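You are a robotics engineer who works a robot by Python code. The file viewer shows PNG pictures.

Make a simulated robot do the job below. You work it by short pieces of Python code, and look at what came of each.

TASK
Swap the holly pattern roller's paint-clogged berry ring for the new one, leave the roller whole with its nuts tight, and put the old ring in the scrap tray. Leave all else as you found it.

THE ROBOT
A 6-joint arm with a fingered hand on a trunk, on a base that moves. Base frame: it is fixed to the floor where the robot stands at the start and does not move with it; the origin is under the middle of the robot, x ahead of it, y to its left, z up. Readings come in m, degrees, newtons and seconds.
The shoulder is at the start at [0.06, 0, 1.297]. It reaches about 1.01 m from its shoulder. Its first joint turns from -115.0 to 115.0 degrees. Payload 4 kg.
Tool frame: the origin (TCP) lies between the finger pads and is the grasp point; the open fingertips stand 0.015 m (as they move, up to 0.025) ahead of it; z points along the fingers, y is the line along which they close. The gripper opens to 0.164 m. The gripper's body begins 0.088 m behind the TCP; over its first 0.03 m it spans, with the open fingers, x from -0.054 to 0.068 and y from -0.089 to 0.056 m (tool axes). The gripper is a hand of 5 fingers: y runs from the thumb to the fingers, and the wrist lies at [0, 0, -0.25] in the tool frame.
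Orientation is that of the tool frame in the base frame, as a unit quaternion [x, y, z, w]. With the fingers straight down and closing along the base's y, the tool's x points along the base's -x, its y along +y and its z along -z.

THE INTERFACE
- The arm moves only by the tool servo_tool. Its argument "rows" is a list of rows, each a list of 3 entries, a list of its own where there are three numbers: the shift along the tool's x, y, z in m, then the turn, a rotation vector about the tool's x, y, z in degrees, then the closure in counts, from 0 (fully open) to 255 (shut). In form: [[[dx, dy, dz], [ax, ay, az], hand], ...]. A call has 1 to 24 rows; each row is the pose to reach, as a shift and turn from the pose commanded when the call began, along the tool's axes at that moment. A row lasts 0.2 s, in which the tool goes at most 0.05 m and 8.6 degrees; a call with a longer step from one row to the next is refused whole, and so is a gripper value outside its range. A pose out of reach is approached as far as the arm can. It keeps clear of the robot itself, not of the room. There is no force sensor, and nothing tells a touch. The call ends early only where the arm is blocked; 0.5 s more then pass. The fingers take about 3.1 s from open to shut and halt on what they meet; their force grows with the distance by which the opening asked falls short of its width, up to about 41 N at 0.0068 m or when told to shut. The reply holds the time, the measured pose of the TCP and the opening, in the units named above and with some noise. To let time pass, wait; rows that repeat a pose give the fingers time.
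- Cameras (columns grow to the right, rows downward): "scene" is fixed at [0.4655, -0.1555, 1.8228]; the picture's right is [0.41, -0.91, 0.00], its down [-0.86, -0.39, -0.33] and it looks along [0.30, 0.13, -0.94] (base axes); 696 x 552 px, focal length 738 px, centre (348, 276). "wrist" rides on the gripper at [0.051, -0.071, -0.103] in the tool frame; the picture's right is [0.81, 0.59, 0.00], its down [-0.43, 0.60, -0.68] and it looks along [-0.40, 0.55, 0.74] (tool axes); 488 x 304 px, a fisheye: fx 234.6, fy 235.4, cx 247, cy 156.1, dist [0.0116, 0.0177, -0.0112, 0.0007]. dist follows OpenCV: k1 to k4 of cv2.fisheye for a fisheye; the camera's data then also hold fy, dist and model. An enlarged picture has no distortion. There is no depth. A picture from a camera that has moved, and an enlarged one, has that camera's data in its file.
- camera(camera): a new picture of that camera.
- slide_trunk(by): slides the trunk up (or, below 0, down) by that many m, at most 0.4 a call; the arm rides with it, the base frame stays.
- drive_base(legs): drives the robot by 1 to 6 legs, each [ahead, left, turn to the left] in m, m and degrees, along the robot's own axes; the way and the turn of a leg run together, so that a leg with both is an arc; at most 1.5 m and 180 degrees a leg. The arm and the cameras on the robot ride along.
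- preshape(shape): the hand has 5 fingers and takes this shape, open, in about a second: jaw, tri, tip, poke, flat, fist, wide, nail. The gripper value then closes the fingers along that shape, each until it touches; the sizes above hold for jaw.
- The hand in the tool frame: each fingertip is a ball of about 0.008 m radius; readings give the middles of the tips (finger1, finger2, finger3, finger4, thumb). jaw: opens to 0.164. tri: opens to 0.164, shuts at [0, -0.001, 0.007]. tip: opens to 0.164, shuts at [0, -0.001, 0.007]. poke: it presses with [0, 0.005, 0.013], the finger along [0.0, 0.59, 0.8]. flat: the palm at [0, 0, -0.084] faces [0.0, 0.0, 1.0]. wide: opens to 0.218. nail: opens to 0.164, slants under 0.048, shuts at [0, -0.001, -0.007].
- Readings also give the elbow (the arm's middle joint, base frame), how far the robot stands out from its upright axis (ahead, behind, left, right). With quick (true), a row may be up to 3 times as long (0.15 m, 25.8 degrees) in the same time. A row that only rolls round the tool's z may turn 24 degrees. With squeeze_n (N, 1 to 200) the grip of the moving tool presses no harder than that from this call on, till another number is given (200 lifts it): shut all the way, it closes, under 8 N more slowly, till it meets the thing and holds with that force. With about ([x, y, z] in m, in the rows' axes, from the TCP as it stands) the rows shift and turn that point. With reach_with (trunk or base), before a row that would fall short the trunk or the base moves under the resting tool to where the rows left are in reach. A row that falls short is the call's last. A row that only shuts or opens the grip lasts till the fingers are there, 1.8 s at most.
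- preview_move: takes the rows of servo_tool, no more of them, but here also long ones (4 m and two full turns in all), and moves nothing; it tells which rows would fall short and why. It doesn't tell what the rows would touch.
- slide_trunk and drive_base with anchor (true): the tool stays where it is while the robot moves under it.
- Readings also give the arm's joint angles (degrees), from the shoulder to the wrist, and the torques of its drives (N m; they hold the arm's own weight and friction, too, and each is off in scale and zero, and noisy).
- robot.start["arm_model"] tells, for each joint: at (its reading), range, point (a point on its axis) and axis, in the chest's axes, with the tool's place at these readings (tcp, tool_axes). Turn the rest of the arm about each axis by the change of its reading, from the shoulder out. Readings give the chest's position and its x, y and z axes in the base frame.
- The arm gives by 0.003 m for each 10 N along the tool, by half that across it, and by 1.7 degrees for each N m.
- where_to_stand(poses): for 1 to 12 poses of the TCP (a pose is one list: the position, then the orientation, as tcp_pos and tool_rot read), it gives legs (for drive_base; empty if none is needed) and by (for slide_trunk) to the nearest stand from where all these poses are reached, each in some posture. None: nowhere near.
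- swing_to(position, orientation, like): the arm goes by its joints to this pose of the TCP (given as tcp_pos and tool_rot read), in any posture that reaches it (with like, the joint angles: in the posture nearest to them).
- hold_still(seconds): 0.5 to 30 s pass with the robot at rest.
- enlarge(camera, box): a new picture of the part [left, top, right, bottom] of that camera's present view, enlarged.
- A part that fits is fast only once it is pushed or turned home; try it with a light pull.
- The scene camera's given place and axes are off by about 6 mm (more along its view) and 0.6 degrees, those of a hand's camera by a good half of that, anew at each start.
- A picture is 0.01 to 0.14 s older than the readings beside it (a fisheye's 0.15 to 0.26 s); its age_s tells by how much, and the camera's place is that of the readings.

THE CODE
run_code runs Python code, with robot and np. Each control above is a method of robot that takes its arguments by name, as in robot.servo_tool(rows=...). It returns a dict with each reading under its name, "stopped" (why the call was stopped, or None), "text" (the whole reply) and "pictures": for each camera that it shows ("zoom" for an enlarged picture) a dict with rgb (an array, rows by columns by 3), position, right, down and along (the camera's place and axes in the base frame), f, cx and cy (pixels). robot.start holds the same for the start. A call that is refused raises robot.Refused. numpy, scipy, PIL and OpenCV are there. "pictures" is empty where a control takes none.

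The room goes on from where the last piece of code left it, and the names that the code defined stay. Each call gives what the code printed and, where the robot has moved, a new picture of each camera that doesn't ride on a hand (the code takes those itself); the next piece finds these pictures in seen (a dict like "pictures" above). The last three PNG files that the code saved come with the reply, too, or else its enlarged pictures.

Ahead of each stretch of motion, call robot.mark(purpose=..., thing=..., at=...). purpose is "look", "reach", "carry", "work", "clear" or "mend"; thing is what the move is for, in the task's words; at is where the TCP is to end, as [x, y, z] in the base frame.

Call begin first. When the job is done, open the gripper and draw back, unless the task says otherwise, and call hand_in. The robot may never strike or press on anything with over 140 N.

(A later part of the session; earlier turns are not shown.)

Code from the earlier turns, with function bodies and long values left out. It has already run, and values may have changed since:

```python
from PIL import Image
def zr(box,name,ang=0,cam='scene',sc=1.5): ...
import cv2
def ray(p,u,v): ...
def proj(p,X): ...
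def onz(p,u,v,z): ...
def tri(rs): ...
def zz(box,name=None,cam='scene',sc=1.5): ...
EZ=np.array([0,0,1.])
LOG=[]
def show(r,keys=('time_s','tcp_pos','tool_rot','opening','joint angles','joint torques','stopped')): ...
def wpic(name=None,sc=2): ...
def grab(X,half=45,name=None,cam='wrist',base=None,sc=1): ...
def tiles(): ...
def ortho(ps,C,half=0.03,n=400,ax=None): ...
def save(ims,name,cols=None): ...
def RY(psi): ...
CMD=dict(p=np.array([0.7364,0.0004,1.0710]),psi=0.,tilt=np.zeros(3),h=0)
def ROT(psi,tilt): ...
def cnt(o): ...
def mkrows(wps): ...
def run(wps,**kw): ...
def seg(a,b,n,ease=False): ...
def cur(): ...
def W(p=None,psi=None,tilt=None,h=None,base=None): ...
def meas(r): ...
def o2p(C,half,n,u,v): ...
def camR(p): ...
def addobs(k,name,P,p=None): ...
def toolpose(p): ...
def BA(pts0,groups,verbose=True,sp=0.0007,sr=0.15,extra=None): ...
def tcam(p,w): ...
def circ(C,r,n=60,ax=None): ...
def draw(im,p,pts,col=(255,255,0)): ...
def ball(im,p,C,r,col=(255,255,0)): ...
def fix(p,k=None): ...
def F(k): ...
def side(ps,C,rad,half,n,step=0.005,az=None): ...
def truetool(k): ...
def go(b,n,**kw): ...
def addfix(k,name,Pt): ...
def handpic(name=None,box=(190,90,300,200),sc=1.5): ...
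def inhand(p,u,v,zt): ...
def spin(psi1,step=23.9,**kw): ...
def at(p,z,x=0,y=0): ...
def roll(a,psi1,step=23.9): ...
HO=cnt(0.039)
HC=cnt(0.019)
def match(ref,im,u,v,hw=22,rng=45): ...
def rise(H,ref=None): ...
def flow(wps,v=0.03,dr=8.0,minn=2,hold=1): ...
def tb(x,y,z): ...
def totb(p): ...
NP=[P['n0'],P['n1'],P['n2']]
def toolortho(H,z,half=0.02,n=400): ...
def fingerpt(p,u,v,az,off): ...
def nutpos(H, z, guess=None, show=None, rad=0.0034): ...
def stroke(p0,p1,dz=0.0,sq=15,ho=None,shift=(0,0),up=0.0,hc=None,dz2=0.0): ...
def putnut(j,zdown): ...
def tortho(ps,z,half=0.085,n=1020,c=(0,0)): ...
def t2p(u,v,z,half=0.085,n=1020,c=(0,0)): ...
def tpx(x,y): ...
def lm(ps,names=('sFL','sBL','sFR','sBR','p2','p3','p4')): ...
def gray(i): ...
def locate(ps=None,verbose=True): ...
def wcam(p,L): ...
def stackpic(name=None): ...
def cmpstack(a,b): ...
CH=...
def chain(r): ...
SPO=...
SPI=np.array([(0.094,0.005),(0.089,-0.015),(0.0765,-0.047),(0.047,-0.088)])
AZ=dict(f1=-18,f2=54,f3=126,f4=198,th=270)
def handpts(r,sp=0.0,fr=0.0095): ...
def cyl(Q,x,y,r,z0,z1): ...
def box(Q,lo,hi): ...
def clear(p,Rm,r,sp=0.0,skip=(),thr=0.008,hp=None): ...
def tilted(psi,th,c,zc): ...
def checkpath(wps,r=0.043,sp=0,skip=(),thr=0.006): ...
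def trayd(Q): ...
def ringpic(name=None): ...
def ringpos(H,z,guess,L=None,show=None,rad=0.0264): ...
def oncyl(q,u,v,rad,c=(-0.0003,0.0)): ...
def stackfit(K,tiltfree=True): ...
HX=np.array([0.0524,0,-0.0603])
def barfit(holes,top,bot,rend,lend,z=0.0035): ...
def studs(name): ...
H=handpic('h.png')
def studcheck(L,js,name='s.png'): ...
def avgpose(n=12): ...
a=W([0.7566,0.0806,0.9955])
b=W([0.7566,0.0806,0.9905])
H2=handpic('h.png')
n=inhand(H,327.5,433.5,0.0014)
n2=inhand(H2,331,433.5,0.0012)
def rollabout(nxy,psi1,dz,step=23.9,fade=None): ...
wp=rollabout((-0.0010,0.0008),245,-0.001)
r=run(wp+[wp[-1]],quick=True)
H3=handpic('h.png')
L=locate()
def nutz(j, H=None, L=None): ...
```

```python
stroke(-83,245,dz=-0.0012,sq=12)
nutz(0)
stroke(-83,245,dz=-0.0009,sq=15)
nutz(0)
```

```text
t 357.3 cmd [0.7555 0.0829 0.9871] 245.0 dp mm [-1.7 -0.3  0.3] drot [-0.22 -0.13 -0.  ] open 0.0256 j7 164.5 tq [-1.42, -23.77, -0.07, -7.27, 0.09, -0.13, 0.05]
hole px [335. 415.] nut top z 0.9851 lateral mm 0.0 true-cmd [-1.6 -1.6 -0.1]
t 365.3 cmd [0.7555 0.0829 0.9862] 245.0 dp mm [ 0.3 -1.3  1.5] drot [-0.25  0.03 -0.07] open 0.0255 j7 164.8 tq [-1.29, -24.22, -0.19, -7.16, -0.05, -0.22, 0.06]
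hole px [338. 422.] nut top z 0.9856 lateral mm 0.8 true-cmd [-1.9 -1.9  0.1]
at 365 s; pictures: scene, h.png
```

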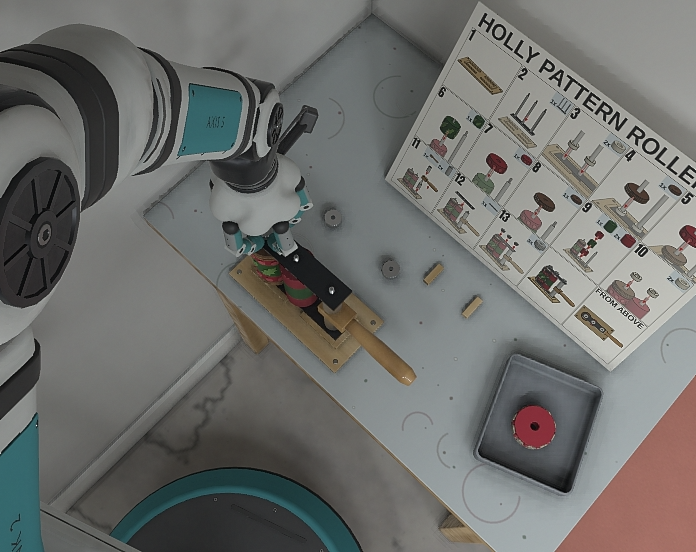

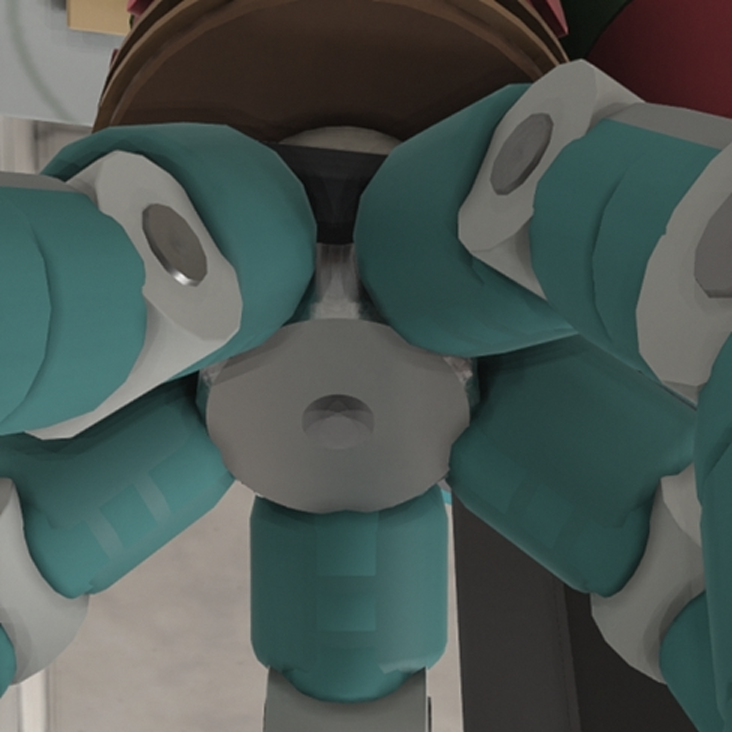

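```python
def regrip(p0,dz=0.0,sq=15,ho=None,shift=(0,0),up=0.0,hc=None):
    ho=ho or HO;c=cur();wp=[];base=c[0].copy();U=np.array([0,0,up])
    wp+=[W(psi=c[1]+0.3,h=ho)];wp+=[W(base+U,psi=c[1]-0.5,base=wp[-1])]
    wp+=roll(wp[-1],p0+2)
    a=W(base+[shift[0],shift[1],dz],psi=p0,base=wp[-1])
    if up: wp+=[a]
    a=W(psi=p0+0.2,h=hc or HC,base=a)
    wp+=[a,W(psi=p0+0.6,base=a),W(psi=p0+1.5,base=a)]
    r=run(wp,squeeze_n=sq);meas(r);return r
def snug(p1,stepdeg=70,lim=0.25,ims=None):
    while CMD['psi']<p1-1:
        r=run(roll(cur(),min(p1,CMD['psi']+stepdeg)));meas(r)
        if ims is not None: ims.append(handpic(sc=1)['rgb'])
        if abs(r['joint torques'][6]-0.05)>lim: return True
    return False
regrip(-83,dz=-0.0003,sq=25)
ims=[handpic(sc=1)['rgb']]
print(snug(245,ims=ims))
save(ims,'t.png',3)
```

```text
t 369.8 cmd [0.7555 0.0829 0.9859] -81.5 dp mm [ 0.  -0.9  2.2] drot [-0.22  0.26 -0.31] open 0.0259 j7 -161.7 tq [-0.13, -21.68, -0.17, -6.47, -0.2, -0.12, 0.09]
t 370.9 cmd [0.7555 0.0829 0.9859] -11.5 dp mm [-0.2 -1.   1.4] drot [0.21 0.25 0.14] open 0.0267 j7 -91.3 tq [-0.42, -22.21, -0.11, -6.06, -0.3, 0.24, 0.06]
t 371.8 cmd [0.7555 0.0829 0.9859] 58.5 dp mm [-1.7 -0.7  0.5] drot [ 0.2  -0.11  0.07] open 0.0267 j7 -21.7 tq [0.9, -21.87, -0.06, -6.4, -0.25, 0.31, 0.07]
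t 372.9 cmd [0.7555 0.0829 0.9859] 128.5 dp mm [-1.3 -0.3  0.2] drot [ 0.25 -0.26  0.06] open 0.0263 j7 48.0 tq [-0.73, -21.99, -0.11, -6.72, -0.16, 0.0, 0.09]
t 374.0 cmd [0.7555 0.0829 0.9859] 198.5 dp mm [ 0.1 -1.4  0.4] drot [-0.04 -0.23 -0.55] open 0.0259 j7 117.5 tq [0.16, -21.58, -0.2, -5.42, -0.12, 0.61, 0.32]
True
at 374 s; pictures: scene, t.png
```

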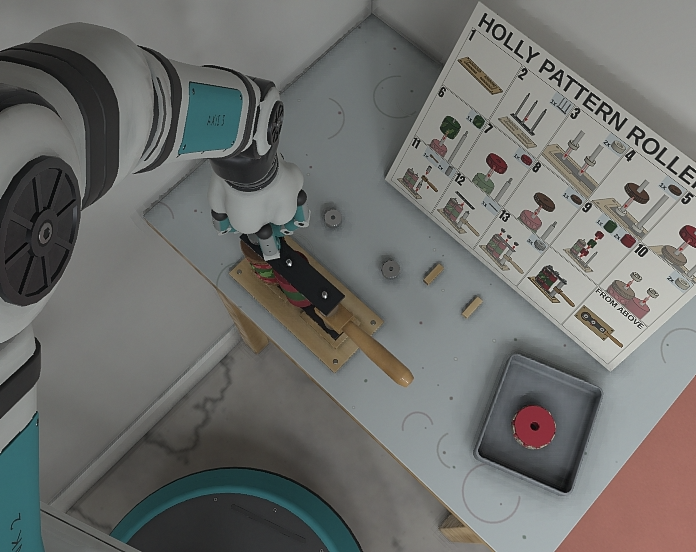

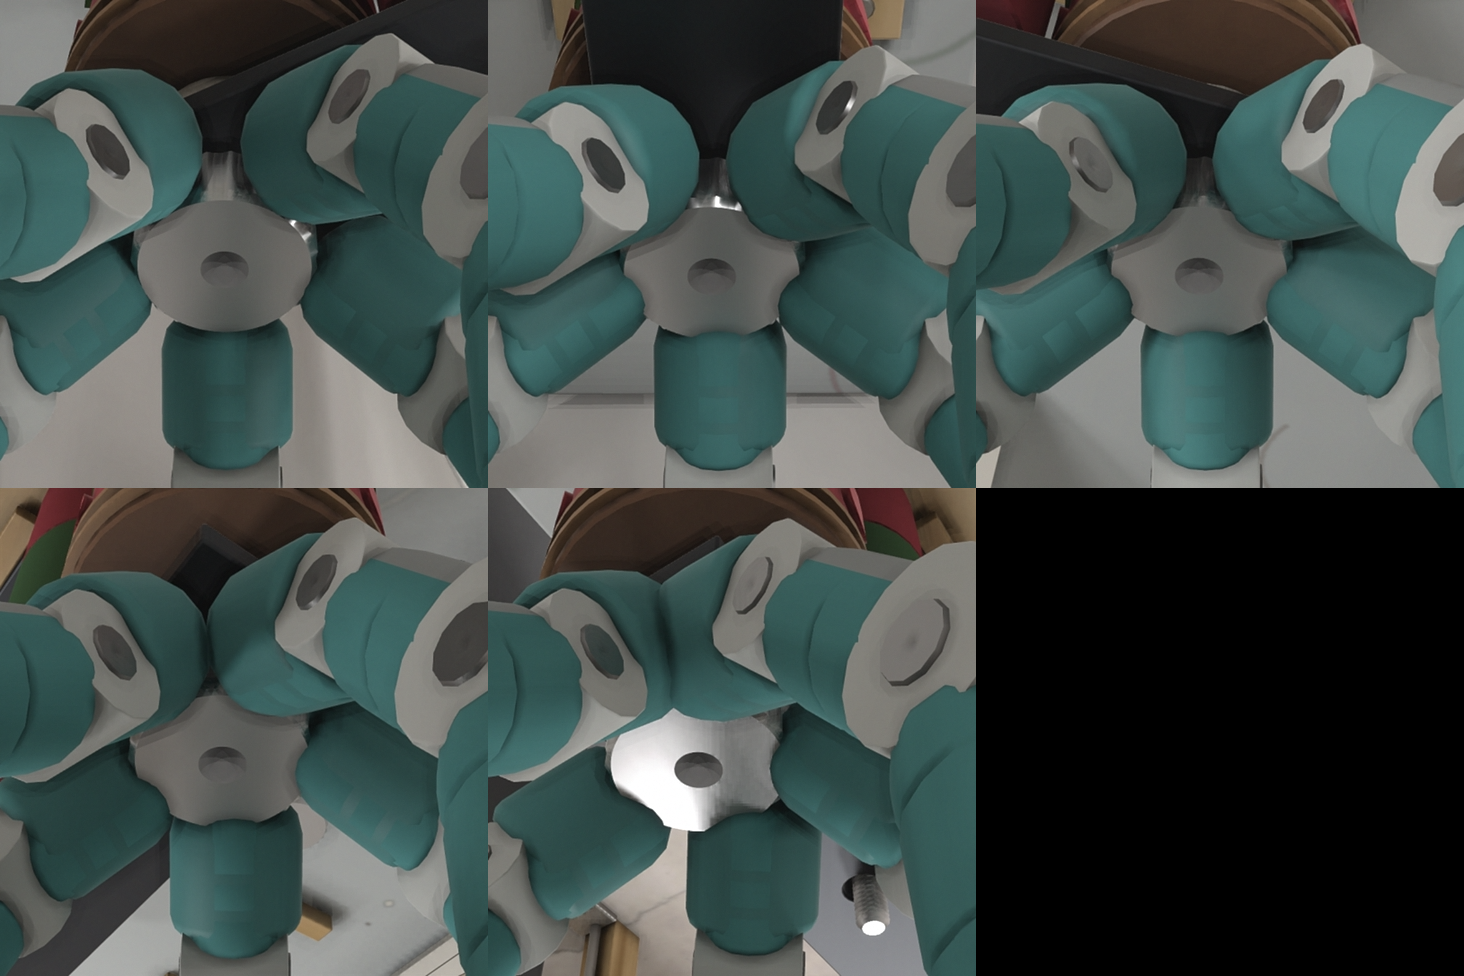

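```python
ps=[fix(zz(b,cam='scene'),'s') for b in ([225,195,341,287],[270,235,386,327])]
ims=[ortho(ps,at(NP[j],0.9765),0.016,320) for j in range(3)]
for im in ims: cv2.circle(im,(160,160),22,(255,255,0),1)
save(ims,'s.png')
zz([215,200,425,400],'z.png',cam='scene');wpic('w.png')
```

```text
at 375 s; pictures: s.png, z.png, w.png
```

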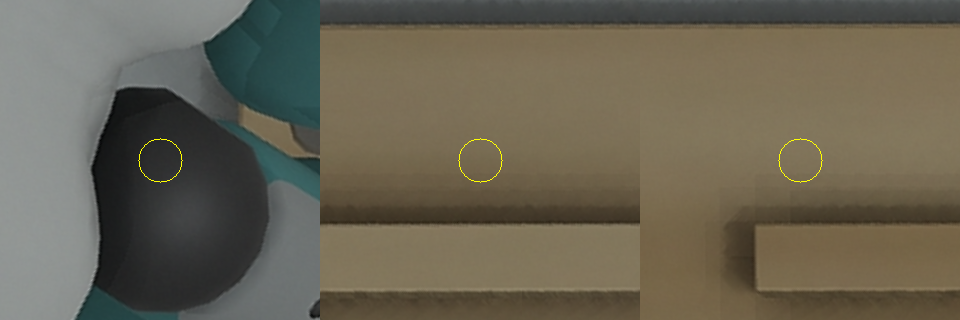

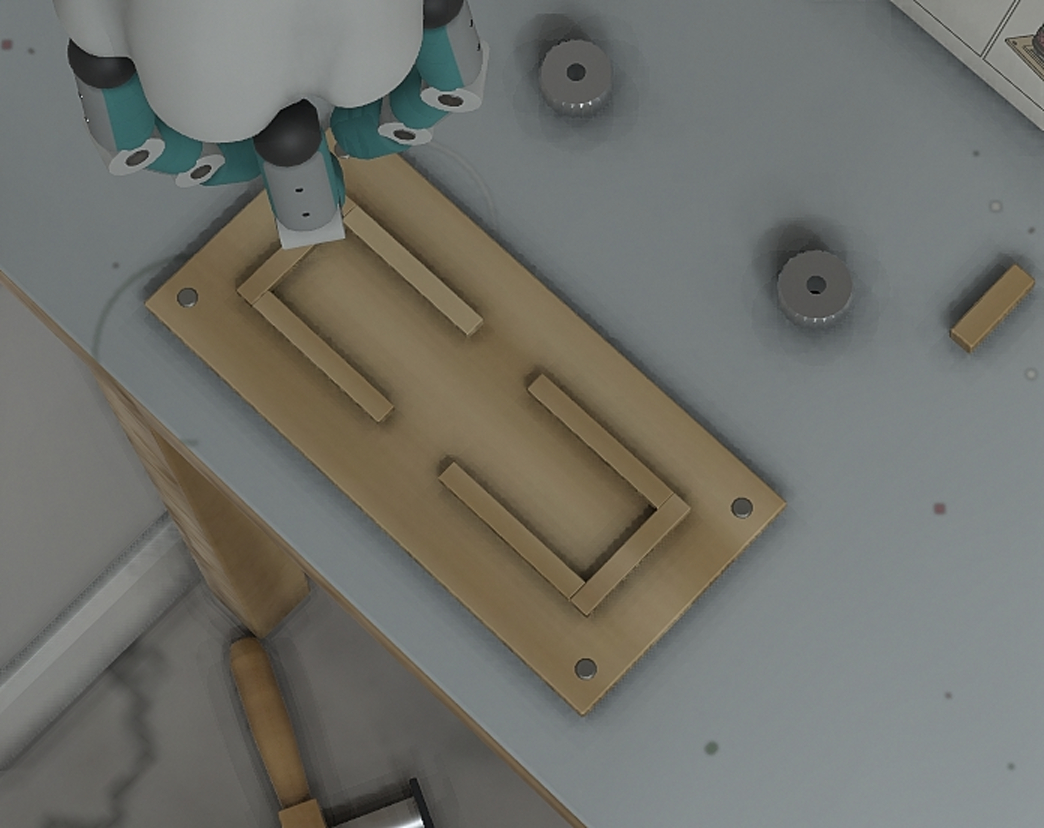

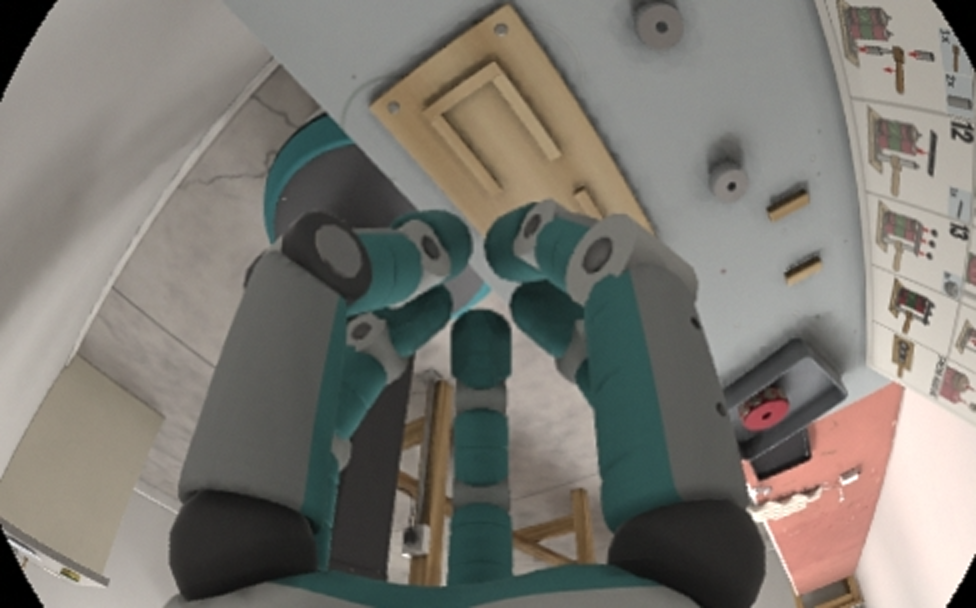

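```python
r=robot.camera(camera='scene');print(r['text'])
Image.fromarray(r['pictures']['scene']['rgb']).save('sc.png')
zz([120,330,400,552],'z.png',cam='scene');wpic('w.png')
```

```text
taken
at 375 s; pictures: sc.png, z.png, w.png
```

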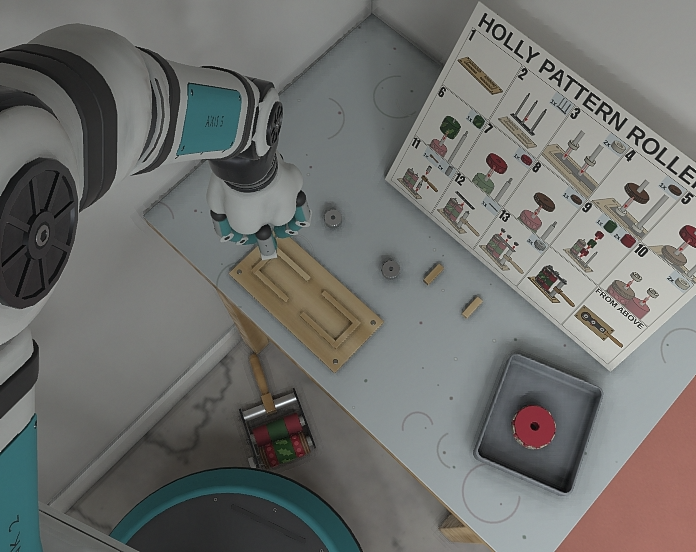

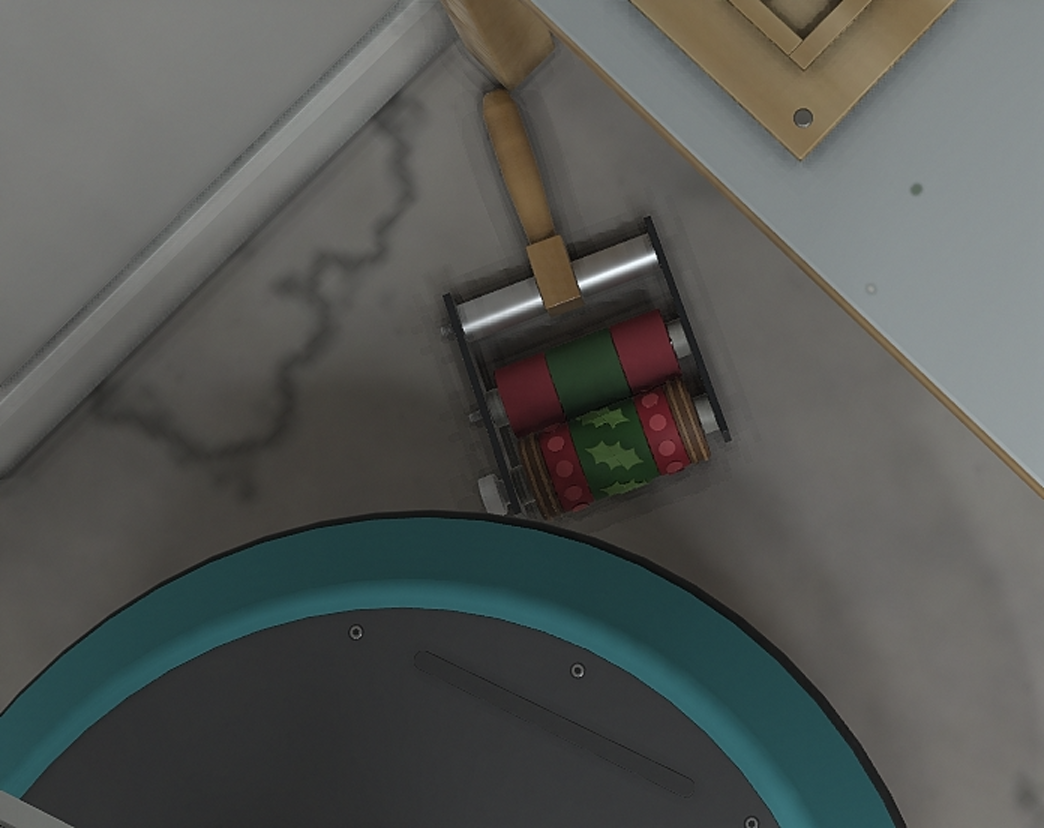

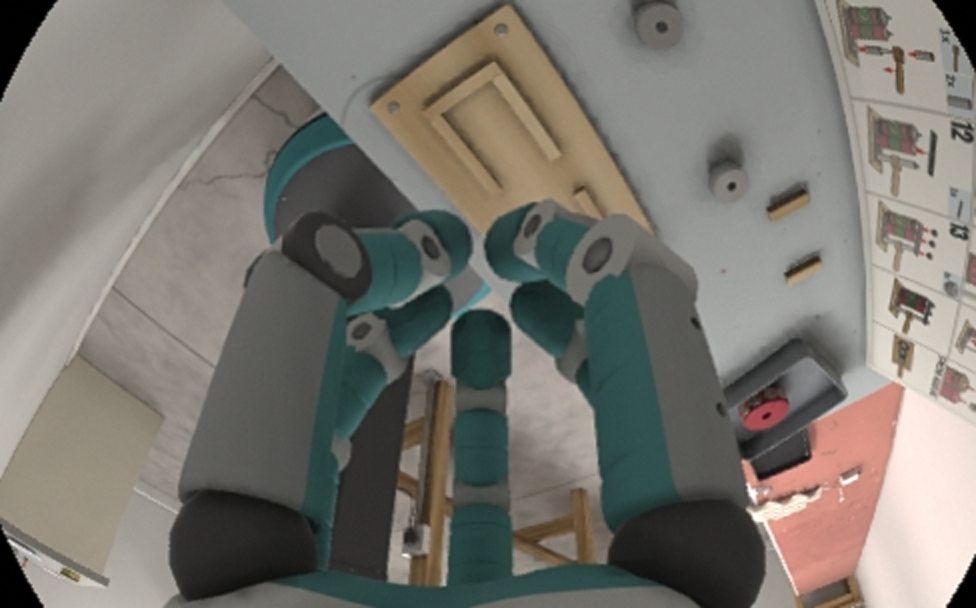

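```python
pf=[fix(zz(b,cam='scene'),'s') for b in ([218,385,334,477],[200,335,316,427])]
Image.fromarray(pf[0]['rgb']).save('z.png')
print(onz(pf[0],522,414,0.025))
C=np.array([0.63,0.11,0.025]);im=ortho(pf,C,0.16,960,ax=(np.array([0,-1.,0]),np.array([-1.,0,0])))
for x in np.arange(0.5,0.8,0.05):
    v=int(480-(x-C[0])*3000);cv2.line(im,(0,v),(15,v),(255,255,0),1);cv2.putText(im,'%.2f'%x,(18,v+4),0,0.5,(255,255,0),1)
for y in np.arange(0,0.27,0.05):
    u=int(480-(y-C[1])*3000);cv2.line(im,(u,0),(u,15),(255,255,0),1);cv2.putText(im,'%.2f'%y,(u-15,30),0,0.5,(255,255,0),1)
Image.fromarray(im).save('o.png')
zz([385,130,620,370],'sheet.png',cam='scene',sc=2)
print(LOG[-1]['text'])
print(robot.start['text'])
```

```text
[0.6114 0.0991 0.025 ]
time_s: 374.0
tcp_pos: [0.7556, 0.0815, 0.9863]
tool_rot: [0.988, -0.156, -0.002, 0.0]
opening: 0.0259
shape: jaw
fingertips: [[0.0091, -0.0095, 0.0012], [0.01, 0.0096, 0.0031], [-0.0065, 0.0178, 0.0046], [-0.0122, -0.0156, 0.0024], [0.0005, -0.0159, 0.0042]]
joint angles: [-9.7, 35.8, 0.0, 112.3, 0.0, 32.0, 117.5]
joint torques: [0.16, -21.58, -0.2, -5.42, -0.12, 0.61, 0.32]
elbow: [0.5105, 0.0413, 1.5611]
joints allow a turn about the tool's z of: [50.0, -290.0]
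trunk travel left (down, up): [-0.825, 0.165]
robot x, y, heading: [0.2168, 0.0012, -0.1]
stands out: [0.636, 0.338, 0.308, 0.308]
chest position: [0.2191, 0.002, 1.2958]
chest axes: [[1.0, -0.0013, -0.0021], [0.0013, 1.0, -0.0011], [0.0021, 0.0011, 1.0]]
time_s: 0.0
tcp_pos: [0.5183, 0.0021, 1.0709]
tool_rot: [0.0, 1.0, 0.0, -0.001]
opening: 0.1642
shape: jaw
fingertips: [[0.0847, -0.0284, 0.0071], [0.0536, 0.0735, 0.0069], [-0.0535, 0.0733, 0.0064], [-0.0847, -0.0279, 0.0068], [0.0003, -0.0901, 0.0074]]
joint angles: [0.0, 22.3, 0.0, 118.1, 0.0, 39.6, -90.0]
joint torques: [-0.27, -17.28, -0.18, -6.71, -0.15, -0.03, 0.06]
elbow: [0.2285, 0.0006, 1.6114]
trunk travel left (down, up): [-0.825, 0.165]
robot x, y, heading: [-0.0036, 0.0003, -0.1]
stands out: [0.616, 0.333, 0.308, 0.308]
chest position: [0.0014, 0.0009, 1.297]
chest axes: [[1.0, 0.0, -0.0013], [0.0, 1.0, -0.0008], [0.0013, 0.0008, 1.0]]
at 375 s; pictures: z.png, o.png, sheet.png
```

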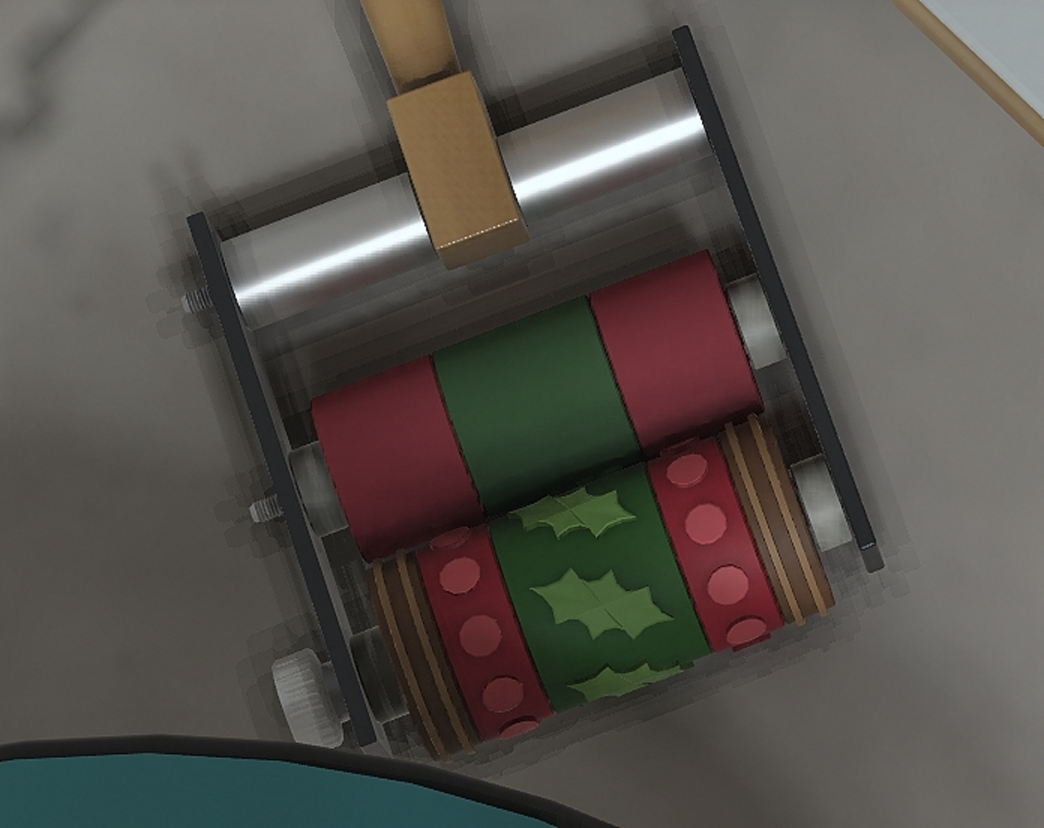

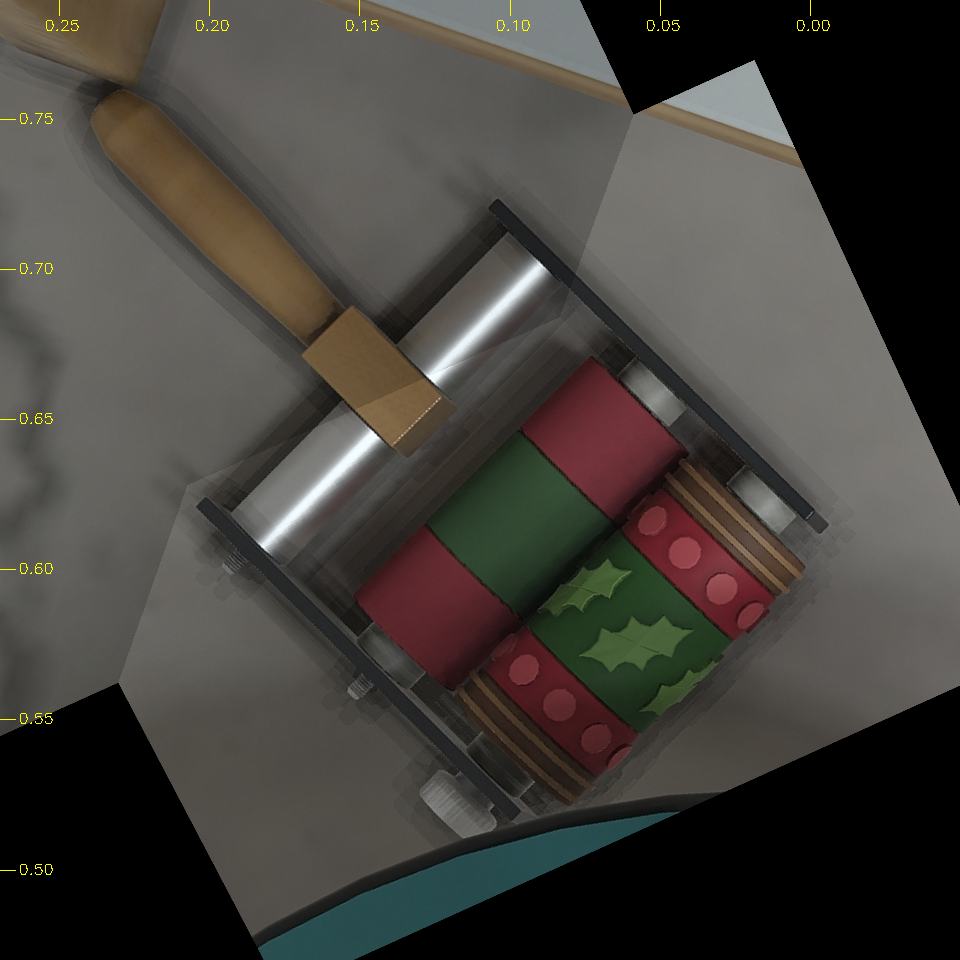

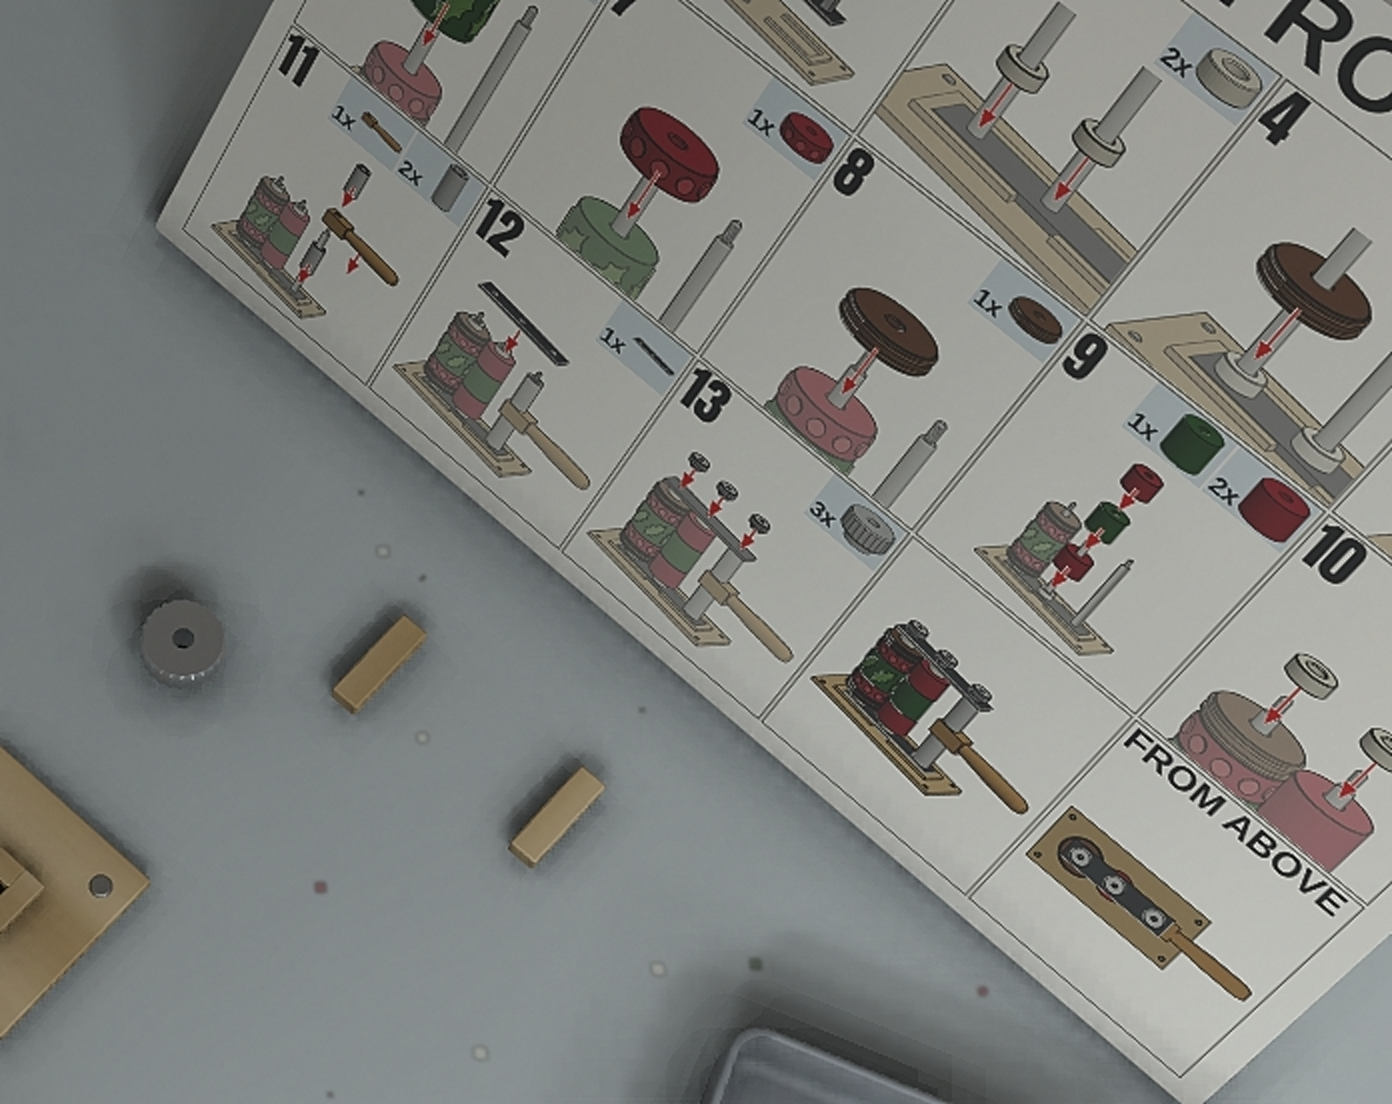

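```python
def skew(r):
    T=np.array(r['fingertips']);c=T[:,:2].mean(0)
    ang=np.degrees(np.arctan2(T[:,1]-c[1],T[:,0]-c[0]));d=(ang-np.array([-18,54,126,198,270])+180)%360-180
    return d,T[:,2]*1000,c*1000
np.set_printoptions(precision=4,suppress=True,linewidth=170)
for r in LOG[-17:]:
    d,z,c=skew(r);print(r['time_s'],round(float(r['cmd']['psi'])),'skew',d.round(0),'mean %.1f'%d.mean(),'z',z.round(1),'c',c.round(1),'tq',r['joint torques'][6])
print('--- first strokes')
for r in LOG[:14]:
    d,z,c=skew(r);print(r['time_s'],round(float(r['cmd']['psi'])),r['cmd']['p'][2].round(4),r['opening'],'mean %.1f'%d.mean(),'z',z.round(1),'c',c.round(1),'tq',r['joint torques'][6])
print(robot.start['arm_model'])
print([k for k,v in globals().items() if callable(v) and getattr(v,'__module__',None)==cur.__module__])
seenS={}
for r in LOG:
    T=np.array(r['fingertips']);seenS.setdefault(r['shape'],[]).append((round(float(np.hypot(*T[4,:2])),3),float(T[4,2])))
for k,v in seenS.items(): print(k,sorted(set(v))[::max(1,len(set(v))//14)])
```

```text
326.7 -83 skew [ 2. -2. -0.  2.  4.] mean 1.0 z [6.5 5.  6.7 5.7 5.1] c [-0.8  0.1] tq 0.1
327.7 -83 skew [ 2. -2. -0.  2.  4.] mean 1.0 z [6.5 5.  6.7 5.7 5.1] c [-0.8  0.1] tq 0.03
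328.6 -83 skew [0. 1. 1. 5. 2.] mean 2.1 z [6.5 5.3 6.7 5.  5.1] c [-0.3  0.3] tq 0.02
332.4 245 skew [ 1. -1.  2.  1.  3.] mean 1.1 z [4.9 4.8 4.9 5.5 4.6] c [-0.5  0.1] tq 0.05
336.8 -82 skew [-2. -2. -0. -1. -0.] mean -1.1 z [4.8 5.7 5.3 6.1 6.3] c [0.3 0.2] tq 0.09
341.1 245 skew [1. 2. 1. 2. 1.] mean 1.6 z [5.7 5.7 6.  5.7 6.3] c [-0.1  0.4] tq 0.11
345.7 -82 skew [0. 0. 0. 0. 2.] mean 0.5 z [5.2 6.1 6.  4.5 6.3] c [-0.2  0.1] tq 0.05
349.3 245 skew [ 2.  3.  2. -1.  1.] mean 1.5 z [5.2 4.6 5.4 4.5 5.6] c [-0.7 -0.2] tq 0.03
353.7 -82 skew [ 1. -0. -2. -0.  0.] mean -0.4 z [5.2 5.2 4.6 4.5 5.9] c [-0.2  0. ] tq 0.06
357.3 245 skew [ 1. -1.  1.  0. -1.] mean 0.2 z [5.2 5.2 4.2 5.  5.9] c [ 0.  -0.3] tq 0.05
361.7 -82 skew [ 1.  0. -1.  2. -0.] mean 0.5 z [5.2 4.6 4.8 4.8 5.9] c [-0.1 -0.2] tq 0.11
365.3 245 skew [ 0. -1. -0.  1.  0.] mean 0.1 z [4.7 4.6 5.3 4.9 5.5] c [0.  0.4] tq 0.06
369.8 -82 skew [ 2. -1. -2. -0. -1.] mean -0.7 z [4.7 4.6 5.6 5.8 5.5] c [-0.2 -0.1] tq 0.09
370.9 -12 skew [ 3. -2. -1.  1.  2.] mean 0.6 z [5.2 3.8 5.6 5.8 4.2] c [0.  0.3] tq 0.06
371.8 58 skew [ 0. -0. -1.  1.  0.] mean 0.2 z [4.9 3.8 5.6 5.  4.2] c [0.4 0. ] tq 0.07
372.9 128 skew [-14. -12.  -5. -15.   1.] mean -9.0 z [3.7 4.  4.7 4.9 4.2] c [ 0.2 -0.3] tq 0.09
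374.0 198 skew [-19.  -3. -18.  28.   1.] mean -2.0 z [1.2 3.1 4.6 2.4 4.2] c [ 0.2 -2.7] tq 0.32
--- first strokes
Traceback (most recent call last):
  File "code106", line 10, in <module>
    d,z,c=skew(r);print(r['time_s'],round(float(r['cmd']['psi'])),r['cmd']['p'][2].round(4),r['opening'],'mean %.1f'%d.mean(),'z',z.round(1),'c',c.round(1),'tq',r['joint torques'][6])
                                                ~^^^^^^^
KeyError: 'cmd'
at 375 s; pictures: none, as the robot has not moved
```

```python
for r in LOG[:34]:
    if 'cmd' not in r: continue
    d,z,c=skew(r);print(r['time_s'],round(float(r['cmd']['psi'])),r['cmd']['p'][2].round(4),r['opening'],'mean %.1f'%d.mean(),'z',z.round(1),'c',c.round(1),'tq',r['joint torques'][6])
print(robot.start['arm_model'])
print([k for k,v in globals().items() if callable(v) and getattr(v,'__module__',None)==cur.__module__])
seenS={}
for r in LOG:
    T=np.array(r['fingertips']);seenS.setdefault(r['shape'],[]).append((round(float(np.hypot(*T[4,:2])),3),float(T[4,2])))
for k,v in seenS.items(): print(k,sorted(set(v))[::max(1,len(set(v))//14)])
for k in seenS:
    rr=[r for r in LOG if r['shape']==k];print(k,rr[0]['opening'],rr[0]['fingertips'],rr[-1]['opening'],rr[-1]['fingertips'])
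```

```text
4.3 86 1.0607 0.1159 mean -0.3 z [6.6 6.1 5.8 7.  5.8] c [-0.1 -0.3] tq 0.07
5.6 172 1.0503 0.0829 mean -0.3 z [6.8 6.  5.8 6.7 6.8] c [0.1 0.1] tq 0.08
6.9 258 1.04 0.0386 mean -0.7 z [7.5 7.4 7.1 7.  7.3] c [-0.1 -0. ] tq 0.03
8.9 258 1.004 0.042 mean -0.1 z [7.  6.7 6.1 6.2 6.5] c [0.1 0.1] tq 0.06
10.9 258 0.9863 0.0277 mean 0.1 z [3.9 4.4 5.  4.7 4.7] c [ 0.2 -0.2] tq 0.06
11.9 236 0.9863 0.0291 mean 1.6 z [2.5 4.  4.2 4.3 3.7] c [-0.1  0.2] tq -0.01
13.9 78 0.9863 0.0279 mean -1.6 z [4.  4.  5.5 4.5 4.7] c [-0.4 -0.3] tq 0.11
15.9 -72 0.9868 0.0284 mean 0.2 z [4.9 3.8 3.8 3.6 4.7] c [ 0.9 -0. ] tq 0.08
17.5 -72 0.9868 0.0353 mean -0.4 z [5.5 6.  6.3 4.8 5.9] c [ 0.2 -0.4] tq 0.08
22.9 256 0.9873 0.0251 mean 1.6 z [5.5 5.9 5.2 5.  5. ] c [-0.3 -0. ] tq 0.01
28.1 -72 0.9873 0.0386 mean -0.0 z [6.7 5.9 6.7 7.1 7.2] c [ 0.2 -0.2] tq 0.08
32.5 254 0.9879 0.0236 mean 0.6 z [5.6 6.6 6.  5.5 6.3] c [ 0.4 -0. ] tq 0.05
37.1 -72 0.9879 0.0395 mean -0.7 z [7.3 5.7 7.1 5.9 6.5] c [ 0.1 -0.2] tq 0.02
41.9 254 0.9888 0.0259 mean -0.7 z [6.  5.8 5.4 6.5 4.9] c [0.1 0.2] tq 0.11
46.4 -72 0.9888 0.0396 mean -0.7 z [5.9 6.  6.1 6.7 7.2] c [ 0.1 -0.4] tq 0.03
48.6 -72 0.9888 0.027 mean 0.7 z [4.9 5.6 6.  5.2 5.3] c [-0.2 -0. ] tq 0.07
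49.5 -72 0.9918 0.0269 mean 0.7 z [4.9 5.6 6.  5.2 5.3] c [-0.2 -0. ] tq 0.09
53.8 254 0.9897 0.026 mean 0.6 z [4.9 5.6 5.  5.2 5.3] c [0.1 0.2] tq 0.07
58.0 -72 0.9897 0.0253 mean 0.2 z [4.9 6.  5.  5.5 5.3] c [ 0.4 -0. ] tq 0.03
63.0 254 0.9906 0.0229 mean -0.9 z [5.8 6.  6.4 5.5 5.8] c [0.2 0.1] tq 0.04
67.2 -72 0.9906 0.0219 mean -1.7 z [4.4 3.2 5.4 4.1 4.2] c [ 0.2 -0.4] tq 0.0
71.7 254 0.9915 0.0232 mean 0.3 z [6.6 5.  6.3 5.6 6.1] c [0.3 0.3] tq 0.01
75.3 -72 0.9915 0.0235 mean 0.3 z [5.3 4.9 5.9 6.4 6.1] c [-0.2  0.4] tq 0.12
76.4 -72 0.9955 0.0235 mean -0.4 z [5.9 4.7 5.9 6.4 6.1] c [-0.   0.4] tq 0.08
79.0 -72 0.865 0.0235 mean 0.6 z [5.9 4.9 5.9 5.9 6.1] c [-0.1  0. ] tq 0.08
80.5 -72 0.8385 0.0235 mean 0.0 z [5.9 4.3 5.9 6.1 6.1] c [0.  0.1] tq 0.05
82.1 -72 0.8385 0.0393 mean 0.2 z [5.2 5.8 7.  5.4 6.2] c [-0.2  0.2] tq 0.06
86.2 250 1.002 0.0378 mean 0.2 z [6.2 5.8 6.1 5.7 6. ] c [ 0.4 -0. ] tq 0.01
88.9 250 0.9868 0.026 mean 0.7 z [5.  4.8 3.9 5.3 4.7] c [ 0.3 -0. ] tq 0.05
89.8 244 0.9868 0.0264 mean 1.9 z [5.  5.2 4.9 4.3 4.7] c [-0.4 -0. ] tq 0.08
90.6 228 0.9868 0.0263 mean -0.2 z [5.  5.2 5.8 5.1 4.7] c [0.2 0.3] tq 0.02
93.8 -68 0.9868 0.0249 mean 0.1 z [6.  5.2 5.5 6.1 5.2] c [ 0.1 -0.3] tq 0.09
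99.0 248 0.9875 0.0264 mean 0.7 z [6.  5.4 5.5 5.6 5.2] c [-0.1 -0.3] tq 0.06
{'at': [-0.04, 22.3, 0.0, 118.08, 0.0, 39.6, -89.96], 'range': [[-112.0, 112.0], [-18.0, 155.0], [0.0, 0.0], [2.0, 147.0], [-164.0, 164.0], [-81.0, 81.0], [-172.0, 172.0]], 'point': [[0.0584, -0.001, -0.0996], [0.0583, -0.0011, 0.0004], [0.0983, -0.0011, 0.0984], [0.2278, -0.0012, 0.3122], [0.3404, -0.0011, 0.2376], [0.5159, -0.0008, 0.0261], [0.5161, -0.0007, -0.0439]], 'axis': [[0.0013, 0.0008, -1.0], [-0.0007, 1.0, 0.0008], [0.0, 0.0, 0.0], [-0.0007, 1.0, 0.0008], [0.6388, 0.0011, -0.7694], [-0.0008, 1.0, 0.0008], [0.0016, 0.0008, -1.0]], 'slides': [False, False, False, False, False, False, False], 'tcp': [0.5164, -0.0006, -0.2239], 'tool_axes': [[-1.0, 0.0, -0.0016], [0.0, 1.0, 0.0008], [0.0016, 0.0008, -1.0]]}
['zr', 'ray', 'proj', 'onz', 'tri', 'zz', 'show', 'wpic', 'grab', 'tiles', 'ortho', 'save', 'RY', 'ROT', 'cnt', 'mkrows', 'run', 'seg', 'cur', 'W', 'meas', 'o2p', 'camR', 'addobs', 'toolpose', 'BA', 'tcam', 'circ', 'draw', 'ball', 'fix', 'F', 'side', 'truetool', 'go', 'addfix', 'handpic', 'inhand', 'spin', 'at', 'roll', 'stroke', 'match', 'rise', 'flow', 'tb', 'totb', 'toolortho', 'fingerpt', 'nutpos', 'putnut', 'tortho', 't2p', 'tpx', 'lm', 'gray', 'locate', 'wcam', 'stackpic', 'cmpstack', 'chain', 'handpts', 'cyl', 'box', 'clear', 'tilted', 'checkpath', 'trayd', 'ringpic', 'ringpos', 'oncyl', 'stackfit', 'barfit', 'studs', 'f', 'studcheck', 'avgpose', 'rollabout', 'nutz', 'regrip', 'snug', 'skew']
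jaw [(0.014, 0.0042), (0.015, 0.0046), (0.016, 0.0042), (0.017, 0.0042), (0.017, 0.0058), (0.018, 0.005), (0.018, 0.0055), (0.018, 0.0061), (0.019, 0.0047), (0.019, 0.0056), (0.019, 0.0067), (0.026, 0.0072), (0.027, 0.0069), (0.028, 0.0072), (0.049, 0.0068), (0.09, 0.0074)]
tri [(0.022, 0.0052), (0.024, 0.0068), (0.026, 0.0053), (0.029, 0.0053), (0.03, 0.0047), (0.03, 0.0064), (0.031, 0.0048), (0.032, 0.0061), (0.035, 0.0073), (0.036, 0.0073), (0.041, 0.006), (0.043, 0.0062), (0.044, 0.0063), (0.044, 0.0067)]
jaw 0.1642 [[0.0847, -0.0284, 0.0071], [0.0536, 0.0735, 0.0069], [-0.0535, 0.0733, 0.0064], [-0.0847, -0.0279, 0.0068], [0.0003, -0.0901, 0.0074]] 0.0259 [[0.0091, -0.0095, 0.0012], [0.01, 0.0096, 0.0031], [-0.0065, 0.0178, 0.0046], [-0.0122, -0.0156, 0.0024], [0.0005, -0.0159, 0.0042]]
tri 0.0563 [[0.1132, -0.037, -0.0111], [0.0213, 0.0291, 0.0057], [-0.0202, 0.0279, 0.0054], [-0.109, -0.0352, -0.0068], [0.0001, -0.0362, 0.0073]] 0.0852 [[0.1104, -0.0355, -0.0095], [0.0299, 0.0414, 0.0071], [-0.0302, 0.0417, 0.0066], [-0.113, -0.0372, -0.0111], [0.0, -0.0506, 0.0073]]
at 375 s; pictures: none, as the robot has not moved
```

```python
print(CH,SPO,SPI,AZ,HX)
# the empty stand
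pst=[fix(zz(b,cam='scene'),'s') for b in ([225,235,341,327],[275,280,391,372])]
def grid(im,C,half,n,ex,ey,f,step=0.01):
    return im
im=ortho(pst,tb(0,-0.058,0.832),0.11,1100)
Image.fromarray(im).save('stand.png')
# the roller on the floor, in its own axes
a0=np.array([-0.709,0.706,0]);a0/=np.linalg.norm(a0);h0=np.array([a0[1],-a0[0],0])
O=np.array([0.5767,0.0593,0.028]);h1=h0*np.cos(np.radians(4.5))-EZ*np.sin(np.radians(4.5))
im=ortho(pf,O+h1*0.06,0.11,1100,ax=(-a0,-h1))
for s in np.arange(-0.04,0.17,0.02):
    v=int(550-(s-0.06)*5000);cv2.line(im,(0,v),(15,v),(255,255,0),1);cv2.putText(im,'%.2f'%s,(18,v+4),0,0.5,(255,255,0),1)
for t in np.arange(-0.1,0.11,0.02):
    u=int(550-t*5000);cv2.line(im,(u,0),(u,15),(255,255,0),1);cv2.putText(im,'%.2f'%t,(u-15,30),0,0.5,(255,255,0),1)
Image.fromarray(im).save('o.png')
```

```text
{0.0185: [(0.0185, 0.005), (0.036, -0.0065), (0.0516, -0.038)], 0.0285: [(0.0285, 0.0065), (0.0455, -0.007), (0.0586, -0.039)], 0.0435: [(0.0435, 0.0065), (0.059, -0.009), (0.068, -0.043)], 0.09: [(0.09, 0.007), (0.0874, -0.0143), (0.0754, -0.047)]} [[ 0.117  -0.009 ]
 [ 0.1032 -0.0234]
 [ 0.0797 -0.0503]
 [ 0.047  -0.088 ]] [[ 0.094   0.005 ]
 [ 0.089  -0.015 ]
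 [ 0.0765 -0.047 ]
 [ 0.047  -0.088 ]] {'f1': -18, 'f2': 54, 'f3': 126, 'f4': 198, 'th': 270} [ 0.0524  0.     -0.0603]
at 375 s; pictures: stand.png, o.png
```

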